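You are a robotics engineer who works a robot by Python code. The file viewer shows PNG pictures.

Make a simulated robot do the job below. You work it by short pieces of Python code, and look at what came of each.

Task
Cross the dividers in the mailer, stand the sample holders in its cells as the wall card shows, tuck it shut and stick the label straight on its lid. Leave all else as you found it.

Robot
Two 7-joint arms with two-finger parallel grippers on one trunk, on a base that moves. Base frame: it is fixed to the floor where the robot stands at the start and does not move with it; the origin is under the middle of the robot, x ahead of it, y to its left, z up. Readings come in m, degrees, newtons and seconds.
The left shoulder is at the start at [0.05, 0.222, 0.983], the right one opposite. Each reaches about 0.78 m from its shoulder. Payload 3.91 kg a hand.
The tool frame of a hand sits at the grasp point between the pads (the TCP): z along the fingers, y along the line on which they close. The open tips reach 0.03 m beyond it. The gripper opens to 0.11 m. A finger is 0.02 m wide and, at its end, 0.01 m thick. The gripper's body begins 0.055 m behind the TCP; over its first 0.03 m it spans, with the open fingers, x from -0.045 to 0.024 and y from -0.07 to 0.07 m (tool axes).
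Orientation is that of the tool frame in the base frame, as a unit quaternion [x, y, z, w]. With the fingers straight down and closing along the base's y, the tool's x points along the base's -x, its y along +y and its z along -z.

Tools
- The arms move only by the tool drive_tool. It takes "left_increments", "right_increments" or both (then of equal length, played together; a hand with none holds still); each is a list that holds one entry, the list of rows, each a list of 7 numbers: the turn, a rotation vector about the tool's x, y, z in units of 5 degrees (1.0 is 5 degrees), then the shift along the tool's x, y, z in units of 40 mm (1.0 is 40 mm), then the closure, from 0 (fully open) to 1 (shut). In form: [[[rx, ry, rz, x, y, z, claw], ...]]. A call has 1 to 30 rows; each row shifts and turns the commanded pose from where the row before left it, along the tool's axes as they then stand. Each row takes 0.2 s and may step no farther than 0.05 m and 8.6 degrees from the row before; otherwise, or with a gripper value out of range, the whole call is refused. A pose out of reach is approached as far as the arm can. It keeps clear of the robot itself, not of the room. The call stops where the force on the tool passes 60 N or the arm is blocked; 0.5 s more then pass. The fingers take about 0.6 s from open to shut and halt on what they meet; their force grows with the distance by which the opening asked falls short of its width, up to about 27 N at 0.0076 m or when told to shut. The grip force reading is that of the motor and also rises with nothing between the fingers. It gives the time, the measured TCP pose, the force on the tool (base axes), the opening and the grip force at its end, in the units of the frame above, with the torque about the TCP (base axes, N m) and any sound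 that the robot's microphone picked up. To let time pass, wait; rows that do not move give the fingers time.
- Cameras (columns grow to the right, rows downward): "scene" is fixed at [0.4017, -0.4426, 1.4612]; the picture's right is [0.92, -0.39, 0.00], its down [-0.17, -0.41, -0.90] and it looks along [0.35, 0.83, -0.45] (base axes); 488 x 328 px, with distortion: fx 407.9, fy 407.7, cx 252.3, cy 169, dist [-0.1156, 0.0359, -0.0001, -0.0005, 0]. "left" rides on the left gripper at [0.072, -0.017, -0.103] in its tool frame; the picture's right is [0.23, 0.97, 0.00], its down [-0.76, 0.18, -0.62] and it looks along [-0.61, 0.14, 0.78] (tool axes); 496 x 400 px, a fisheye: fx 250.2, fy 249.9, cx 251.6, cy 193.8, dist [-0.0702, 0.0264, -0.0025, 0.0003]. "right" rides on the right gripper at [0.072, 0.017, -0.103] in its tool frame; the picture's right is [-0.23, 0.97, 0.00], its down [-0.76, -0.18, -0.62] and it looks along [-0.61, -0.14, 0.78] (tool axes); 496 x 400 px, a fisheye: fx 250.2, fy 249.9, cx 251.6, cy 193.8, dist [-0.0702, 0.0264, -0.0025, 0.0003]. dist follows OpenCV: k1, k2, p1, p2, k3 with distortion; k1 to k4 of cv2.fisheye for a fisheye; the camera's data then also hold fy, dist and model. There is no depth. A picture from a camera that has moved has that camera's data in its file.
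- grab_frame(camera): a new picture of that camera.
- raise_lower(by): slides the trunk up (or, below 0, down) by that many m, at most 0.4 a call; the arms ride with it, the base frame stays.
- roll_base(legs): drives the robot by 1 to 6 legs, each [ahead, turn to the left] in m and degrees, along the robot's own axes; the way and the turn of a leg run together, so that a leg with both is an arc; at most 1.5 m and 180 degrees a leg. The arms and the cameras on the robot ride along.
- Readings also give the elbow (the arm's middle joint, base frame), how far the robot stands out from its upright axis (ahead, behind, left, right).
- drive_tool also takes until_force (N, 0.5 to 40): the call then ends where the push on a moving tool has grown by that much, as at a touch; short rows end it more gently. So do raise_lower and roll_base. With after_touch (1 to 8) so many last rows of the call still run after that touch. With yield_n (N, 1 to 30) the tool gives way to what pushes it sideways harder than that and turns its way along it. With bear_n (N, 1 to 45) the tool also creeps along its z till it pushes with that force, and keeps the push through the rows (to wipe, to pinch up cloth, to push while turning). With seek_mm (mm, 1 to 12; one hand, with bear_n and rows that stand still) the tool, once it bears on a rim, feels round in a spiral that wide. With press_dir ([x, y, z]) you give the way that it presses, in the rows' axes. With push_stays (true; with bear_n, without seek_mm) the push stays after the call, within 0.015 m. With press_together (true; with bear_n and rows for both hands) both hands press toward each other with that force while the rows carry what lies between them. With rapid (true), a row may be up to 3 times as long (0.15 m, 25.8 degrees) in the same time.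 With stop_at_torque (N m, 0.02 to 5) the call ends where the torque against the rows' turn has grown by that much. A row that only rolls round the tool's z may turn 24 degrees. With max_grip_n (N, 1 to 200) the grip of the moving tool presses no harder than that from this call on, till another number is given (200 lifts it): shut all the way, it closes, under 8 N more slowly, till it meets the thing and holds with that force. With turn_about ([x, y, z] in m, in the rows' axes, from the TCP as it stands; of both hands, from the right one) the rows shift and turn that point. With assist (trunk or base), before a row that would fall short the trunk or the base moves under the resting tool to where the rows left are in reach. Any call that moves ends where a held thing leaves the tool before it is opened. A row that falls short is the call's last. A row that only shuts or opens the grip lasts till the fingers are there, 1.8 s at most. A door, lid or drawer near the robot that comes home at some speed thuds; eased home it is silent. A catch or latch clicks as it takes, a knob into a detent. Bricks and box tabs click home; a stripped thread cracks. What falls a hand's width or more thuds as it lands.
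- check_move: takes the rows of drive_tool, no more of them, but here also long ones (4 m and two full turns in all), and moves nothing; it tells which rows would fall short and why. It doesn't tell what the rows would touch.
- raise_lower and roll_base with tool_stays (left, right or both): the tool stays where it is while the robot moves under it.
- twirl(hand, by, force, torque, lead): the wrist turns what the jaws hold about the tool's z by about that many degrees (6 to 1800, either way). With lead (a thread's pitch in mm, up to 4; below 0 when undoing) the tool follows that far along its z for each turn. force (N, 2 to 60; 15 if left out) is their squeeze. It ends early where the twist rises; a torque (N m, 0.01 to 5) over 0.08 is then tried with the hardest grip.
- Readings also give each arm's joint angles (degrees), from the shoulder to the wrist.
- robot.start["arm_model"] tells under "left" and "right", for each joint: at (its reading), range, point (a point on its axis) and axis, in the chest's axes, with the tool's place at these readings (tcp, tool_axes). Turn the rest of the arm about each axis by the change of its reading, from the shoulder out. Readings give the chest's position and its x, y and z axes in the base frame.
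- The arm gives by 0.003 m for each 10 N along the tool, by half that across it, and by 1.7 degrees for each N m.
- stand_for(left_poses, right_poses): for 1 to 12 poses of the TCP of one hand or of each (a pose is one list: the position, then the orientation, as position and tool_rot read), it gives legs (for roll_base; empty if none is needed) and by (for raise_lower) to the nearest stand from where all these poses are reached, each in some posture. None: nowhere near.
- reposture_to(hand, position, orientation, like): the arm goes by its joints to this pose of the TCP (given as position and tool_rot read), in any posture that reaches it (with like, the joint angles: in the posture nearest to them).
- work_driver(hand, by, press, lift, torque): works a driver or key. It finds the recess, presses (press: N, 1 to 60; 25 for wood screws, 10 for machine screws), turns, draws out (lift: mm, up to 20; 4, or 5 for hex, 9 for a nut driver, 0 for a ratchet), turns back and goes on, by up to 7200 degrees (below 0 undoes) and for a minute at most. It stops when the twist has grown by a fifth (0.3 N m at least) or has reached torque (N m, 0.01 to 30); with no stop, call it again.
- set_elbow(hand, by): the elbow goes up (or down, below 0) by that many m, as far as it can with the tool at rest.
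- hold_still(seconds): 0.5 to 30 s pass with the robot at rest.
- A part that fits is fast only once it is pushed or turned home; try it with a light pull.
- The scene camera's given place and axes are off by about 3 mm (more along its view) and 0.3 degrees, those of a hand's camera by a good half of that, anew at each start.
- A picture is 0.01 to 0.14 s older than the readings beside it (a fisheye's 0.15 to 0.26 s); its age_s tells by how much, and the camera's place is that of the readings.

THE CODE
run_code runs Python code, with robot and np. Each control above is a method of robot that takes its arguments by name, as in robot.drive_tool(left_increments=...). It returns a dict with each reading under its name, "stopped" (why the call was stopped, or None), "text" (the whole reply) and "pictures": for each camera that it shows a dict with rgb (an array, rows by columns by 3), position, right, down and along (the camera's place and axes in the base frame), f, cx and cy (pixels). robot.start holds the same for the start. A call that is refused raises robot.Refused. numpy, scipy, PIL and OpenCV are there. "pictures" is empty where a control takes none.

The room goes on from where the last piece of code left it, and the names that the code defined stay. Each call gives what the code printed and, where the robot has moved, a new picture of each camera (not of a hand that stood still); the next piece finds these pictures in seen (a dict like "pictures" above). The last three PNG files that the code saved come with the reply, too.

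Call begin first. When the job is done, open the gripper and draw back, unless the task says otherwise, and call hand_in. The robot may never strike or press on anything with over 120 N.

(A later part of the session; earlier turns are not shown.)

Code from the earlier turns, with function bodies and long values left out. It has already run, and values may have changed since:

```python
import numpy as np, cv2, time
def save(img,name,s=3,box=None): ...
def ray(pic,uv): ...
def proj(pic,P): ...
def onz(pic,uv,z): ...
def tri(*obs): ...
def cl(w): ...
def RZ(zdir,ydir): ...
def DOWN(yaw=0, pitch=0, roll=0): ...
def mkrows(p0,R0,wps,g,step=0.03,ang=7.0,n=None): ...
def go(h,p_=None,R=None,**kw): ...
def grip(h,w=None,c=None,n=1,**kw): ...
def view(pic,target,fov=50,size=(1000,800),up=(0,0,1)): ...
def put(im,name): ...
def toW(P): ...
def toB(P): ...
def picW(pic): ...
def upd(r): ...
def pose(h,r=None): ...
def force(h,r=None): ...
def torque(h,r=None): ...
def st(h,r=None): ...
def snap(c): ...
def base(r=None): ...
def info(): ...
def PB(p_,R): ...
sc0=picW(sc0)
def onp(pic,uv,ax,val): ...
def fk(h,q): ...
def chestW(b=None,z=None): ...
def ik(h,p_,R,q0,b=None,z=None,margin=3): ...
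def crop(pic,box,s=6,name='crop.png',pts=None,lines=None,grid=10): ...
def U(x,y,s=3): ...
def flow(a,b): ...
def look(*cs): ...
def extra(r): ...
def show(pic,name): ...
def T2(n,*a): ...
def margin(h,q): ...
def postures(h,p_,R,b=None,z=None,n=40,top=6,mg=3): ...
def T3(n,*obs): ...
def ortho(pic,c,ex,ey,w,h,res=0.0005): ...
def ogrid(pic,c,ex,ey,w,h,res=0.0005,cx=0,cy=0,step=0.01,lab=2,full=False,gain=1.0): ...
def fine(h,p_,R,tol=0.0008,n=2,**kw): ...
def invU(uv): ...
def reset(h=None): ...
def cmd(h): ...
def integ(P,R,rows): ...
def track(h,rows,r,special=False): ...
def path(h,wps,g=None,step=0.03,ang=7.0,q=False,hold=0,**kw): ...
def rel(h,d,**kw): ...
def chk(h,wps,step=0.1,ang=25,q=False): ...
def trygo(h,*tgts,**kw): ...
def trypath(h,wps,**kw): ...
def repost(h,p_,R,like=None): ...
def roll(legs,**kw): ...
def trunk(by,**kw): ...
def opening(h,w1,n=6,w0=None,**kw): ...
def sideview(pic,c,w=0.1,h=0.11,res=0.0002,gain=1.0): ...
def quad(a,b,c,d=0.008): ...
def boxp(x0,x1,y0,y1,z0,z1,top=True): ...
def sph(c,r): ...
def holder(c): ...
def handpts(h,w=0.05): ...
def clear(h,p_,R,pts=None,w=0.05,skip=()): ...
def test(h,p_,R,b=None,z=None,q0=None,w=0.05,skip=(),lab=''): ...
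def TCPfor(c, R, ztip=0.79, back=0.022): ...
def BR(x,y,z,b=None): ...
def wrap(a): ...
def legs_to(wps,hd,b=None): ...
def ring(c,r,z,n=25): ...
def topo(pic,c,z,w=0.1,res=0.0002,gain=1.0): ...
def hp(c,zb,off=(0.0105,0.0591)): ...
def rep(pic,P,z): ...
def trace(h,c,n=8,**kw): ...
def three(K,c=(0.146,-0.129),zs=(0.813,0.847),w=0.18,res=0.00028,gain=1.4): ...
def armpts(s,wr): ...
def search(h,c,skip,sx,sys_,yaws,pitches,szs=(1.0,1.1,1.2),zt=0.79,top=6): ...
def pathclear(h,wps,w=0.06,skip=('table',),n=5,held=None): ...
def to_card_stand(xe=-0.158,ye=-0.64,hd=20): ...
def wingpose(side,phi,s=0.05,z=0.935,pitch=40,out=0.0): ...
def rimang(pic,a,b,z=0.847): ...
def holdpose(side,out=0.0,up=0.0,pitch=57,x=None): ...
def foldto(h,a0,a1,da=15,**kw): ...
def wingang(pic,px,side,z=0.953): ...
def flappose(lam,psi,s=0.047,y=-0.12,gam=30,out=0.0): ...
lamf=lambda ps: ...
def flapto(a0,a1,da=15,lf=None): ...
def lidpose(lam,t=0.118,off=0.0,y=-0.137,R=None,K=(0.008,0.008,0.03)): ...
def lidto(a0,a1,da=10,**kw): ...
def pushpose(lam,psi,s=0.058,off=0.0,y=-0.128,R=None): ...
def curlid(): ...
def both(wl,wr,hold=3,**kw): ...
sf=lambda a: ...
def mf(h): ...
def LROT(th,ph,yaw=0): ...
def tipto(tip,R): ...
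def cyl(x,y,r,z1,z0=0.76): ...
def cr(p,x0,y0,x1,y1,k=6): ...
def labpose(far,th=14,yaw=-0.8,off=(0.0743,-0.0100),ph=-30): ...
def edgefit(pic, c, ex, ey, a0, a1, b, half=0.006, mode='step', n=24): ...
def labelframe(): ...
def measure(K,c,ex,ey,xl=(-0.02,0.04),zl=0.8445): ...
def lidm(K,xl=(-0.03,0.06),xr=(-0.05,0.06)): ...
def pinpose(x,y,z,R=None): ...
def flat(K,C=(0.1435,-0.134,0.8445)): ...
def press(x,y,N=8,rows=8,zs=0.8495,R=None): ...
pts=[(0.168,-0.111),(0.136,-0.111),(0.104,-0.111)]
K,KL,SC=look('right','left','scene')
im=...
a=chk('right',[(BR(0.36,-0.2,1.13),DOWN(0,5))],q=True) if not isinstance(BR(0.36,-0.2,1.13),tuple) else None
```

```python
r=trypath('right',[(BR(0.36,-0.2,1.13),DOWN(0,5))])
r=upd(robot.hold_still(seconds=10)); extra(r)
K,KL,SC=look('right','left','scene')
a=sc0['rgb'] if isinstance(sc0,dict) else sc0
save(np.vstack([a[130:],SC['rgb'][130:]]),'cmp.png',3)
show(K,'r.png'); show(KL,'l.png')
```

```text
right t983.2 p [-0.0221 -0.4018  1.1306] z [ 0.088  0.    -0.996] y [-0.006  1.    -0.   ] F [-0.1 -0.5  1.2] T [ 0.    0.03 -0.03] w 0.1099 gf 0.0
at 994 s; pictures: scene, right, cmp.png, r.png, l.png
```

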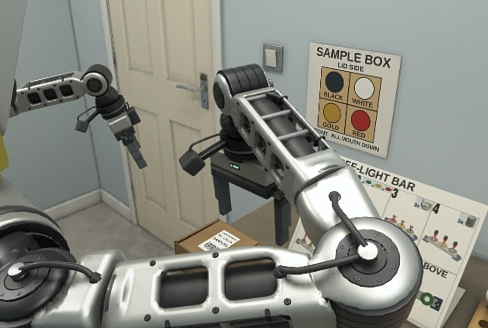

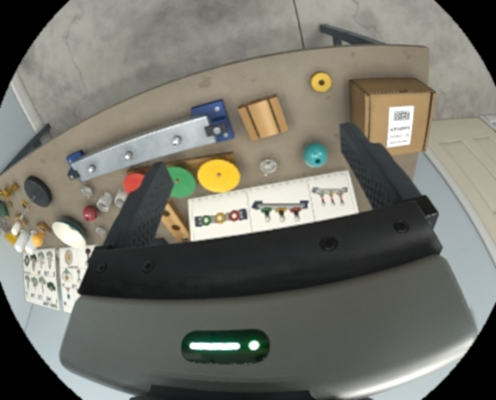

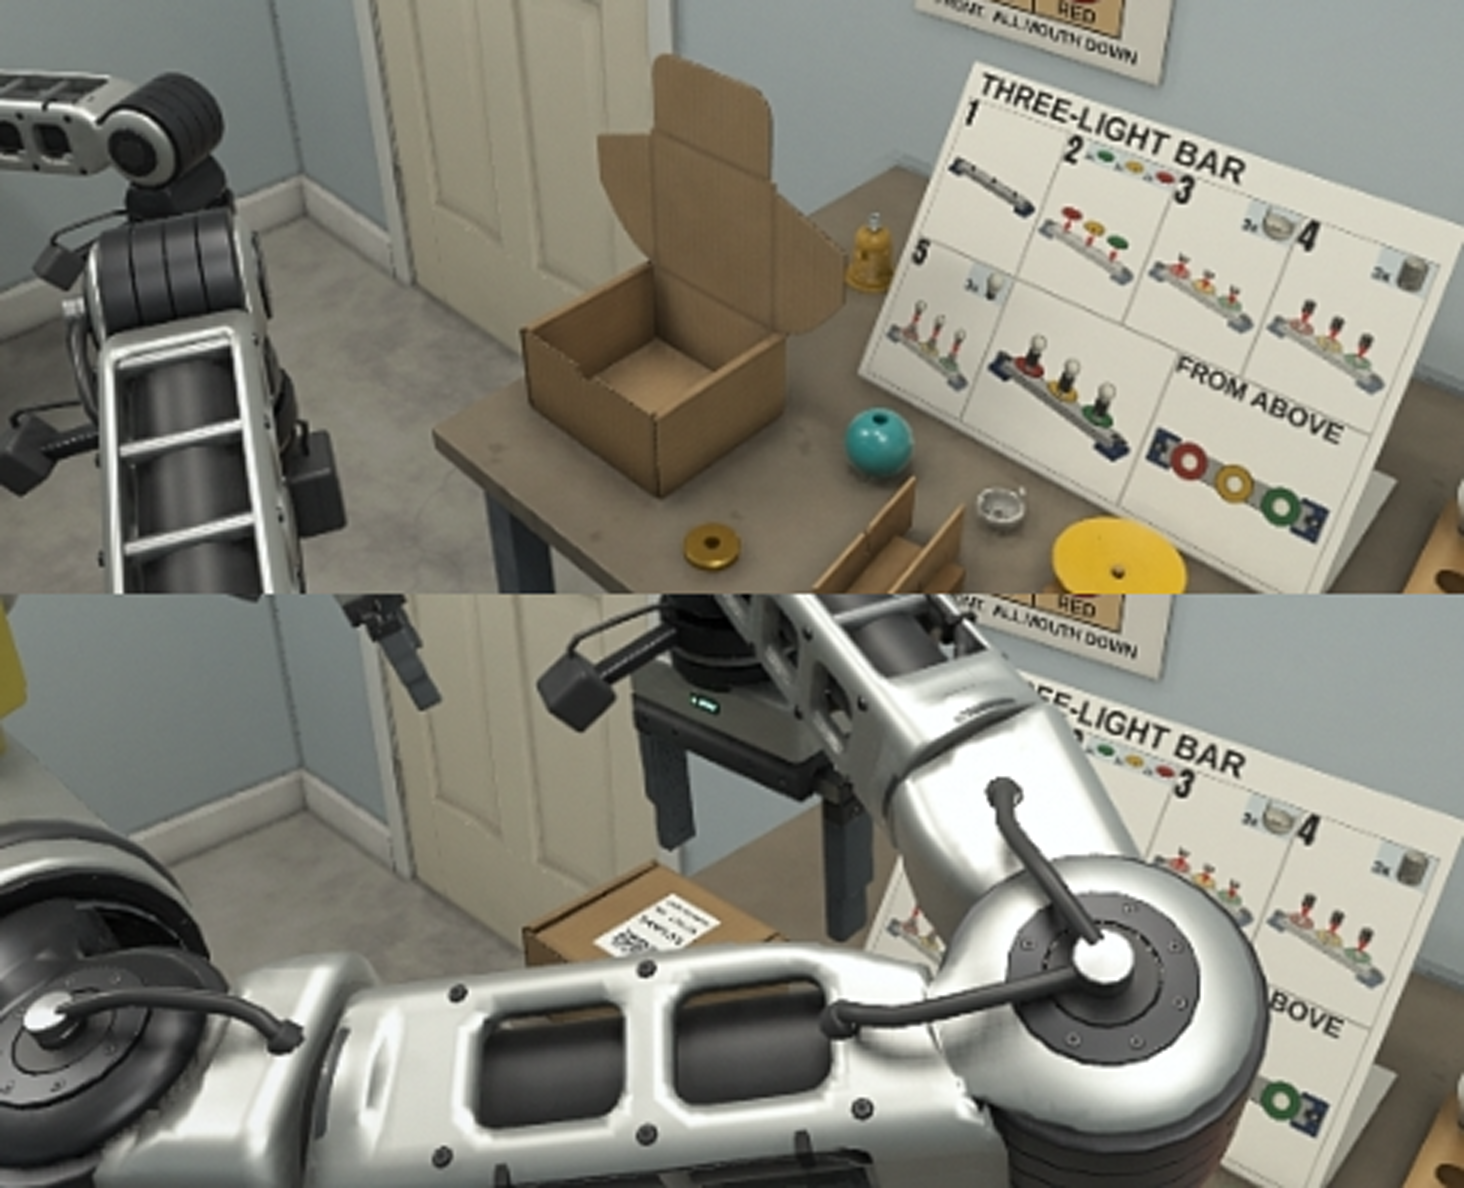

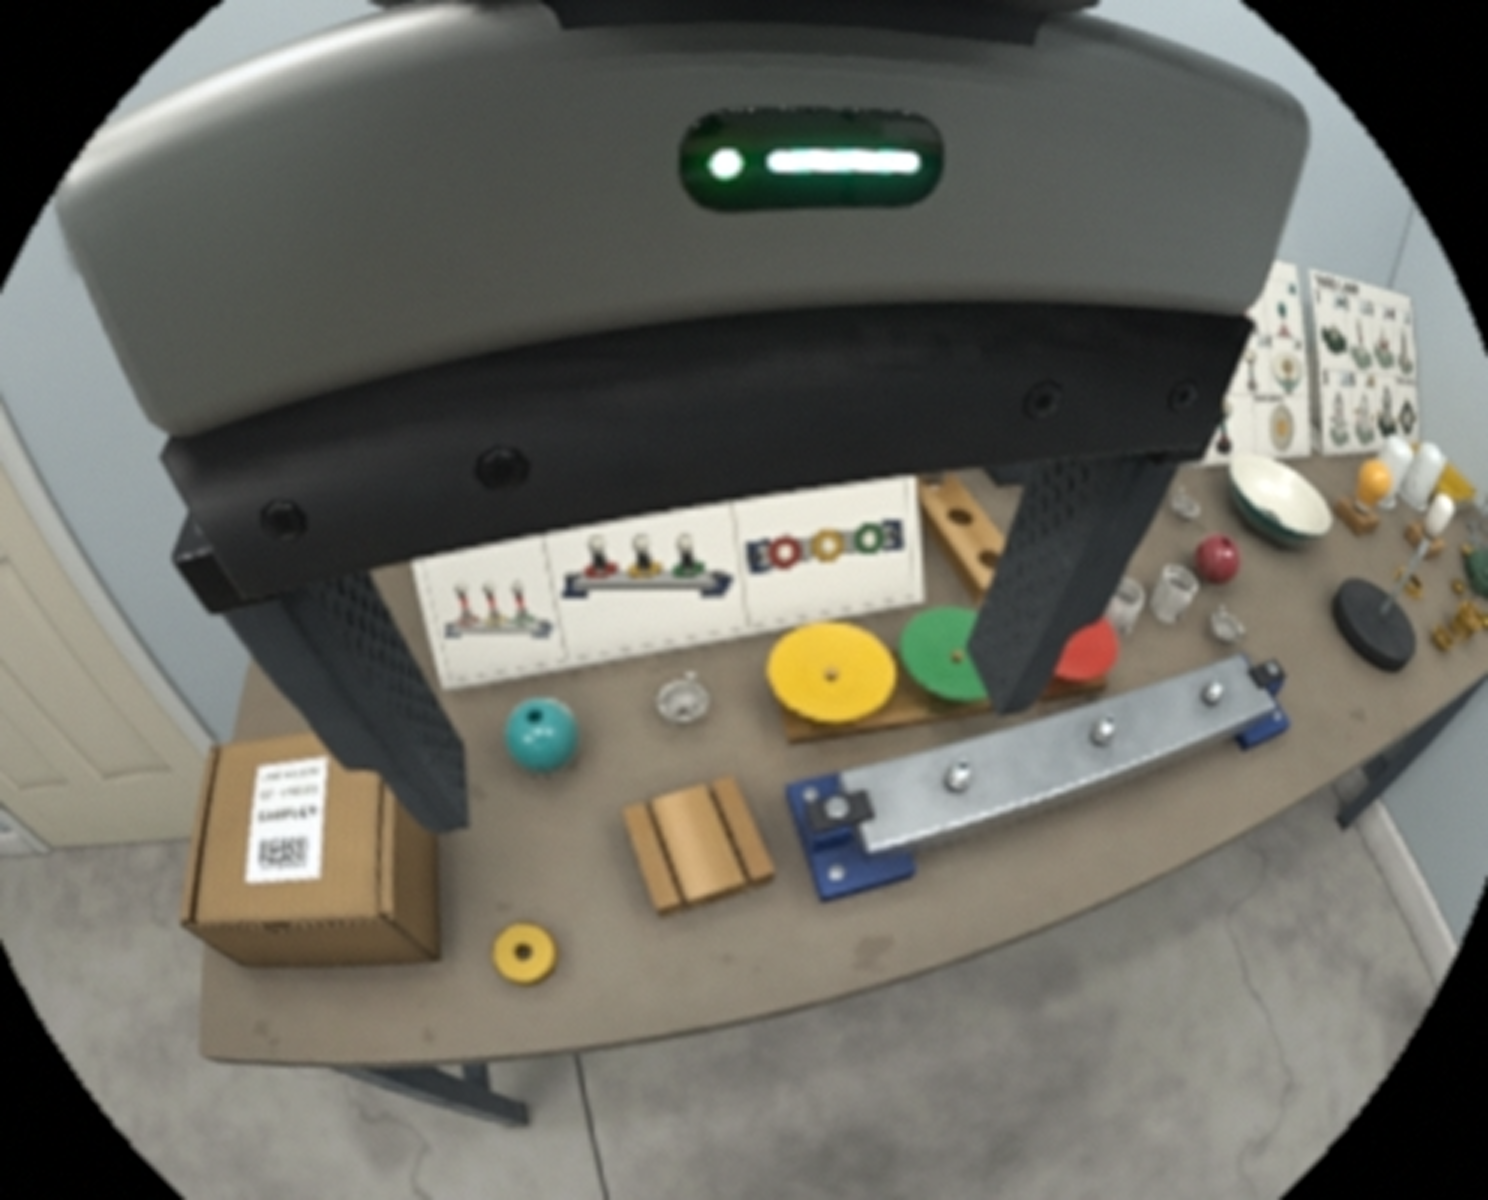

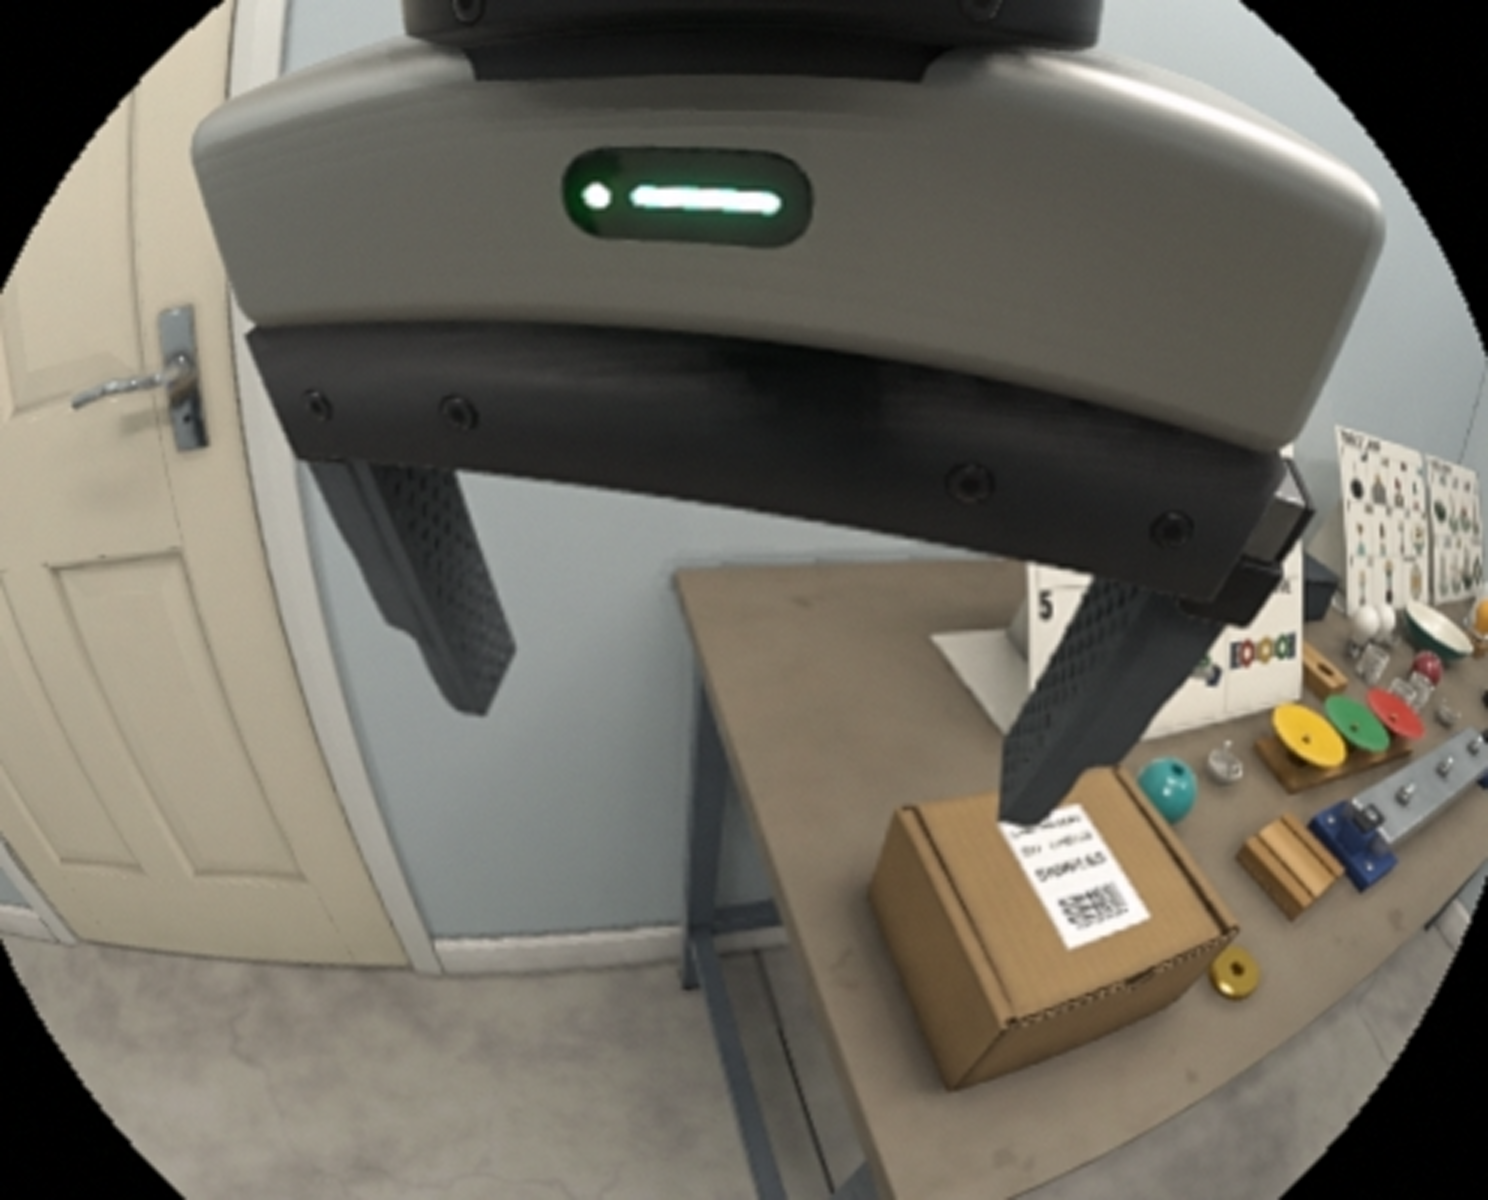

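Request:
hand_in()

```text
Handed in.
```

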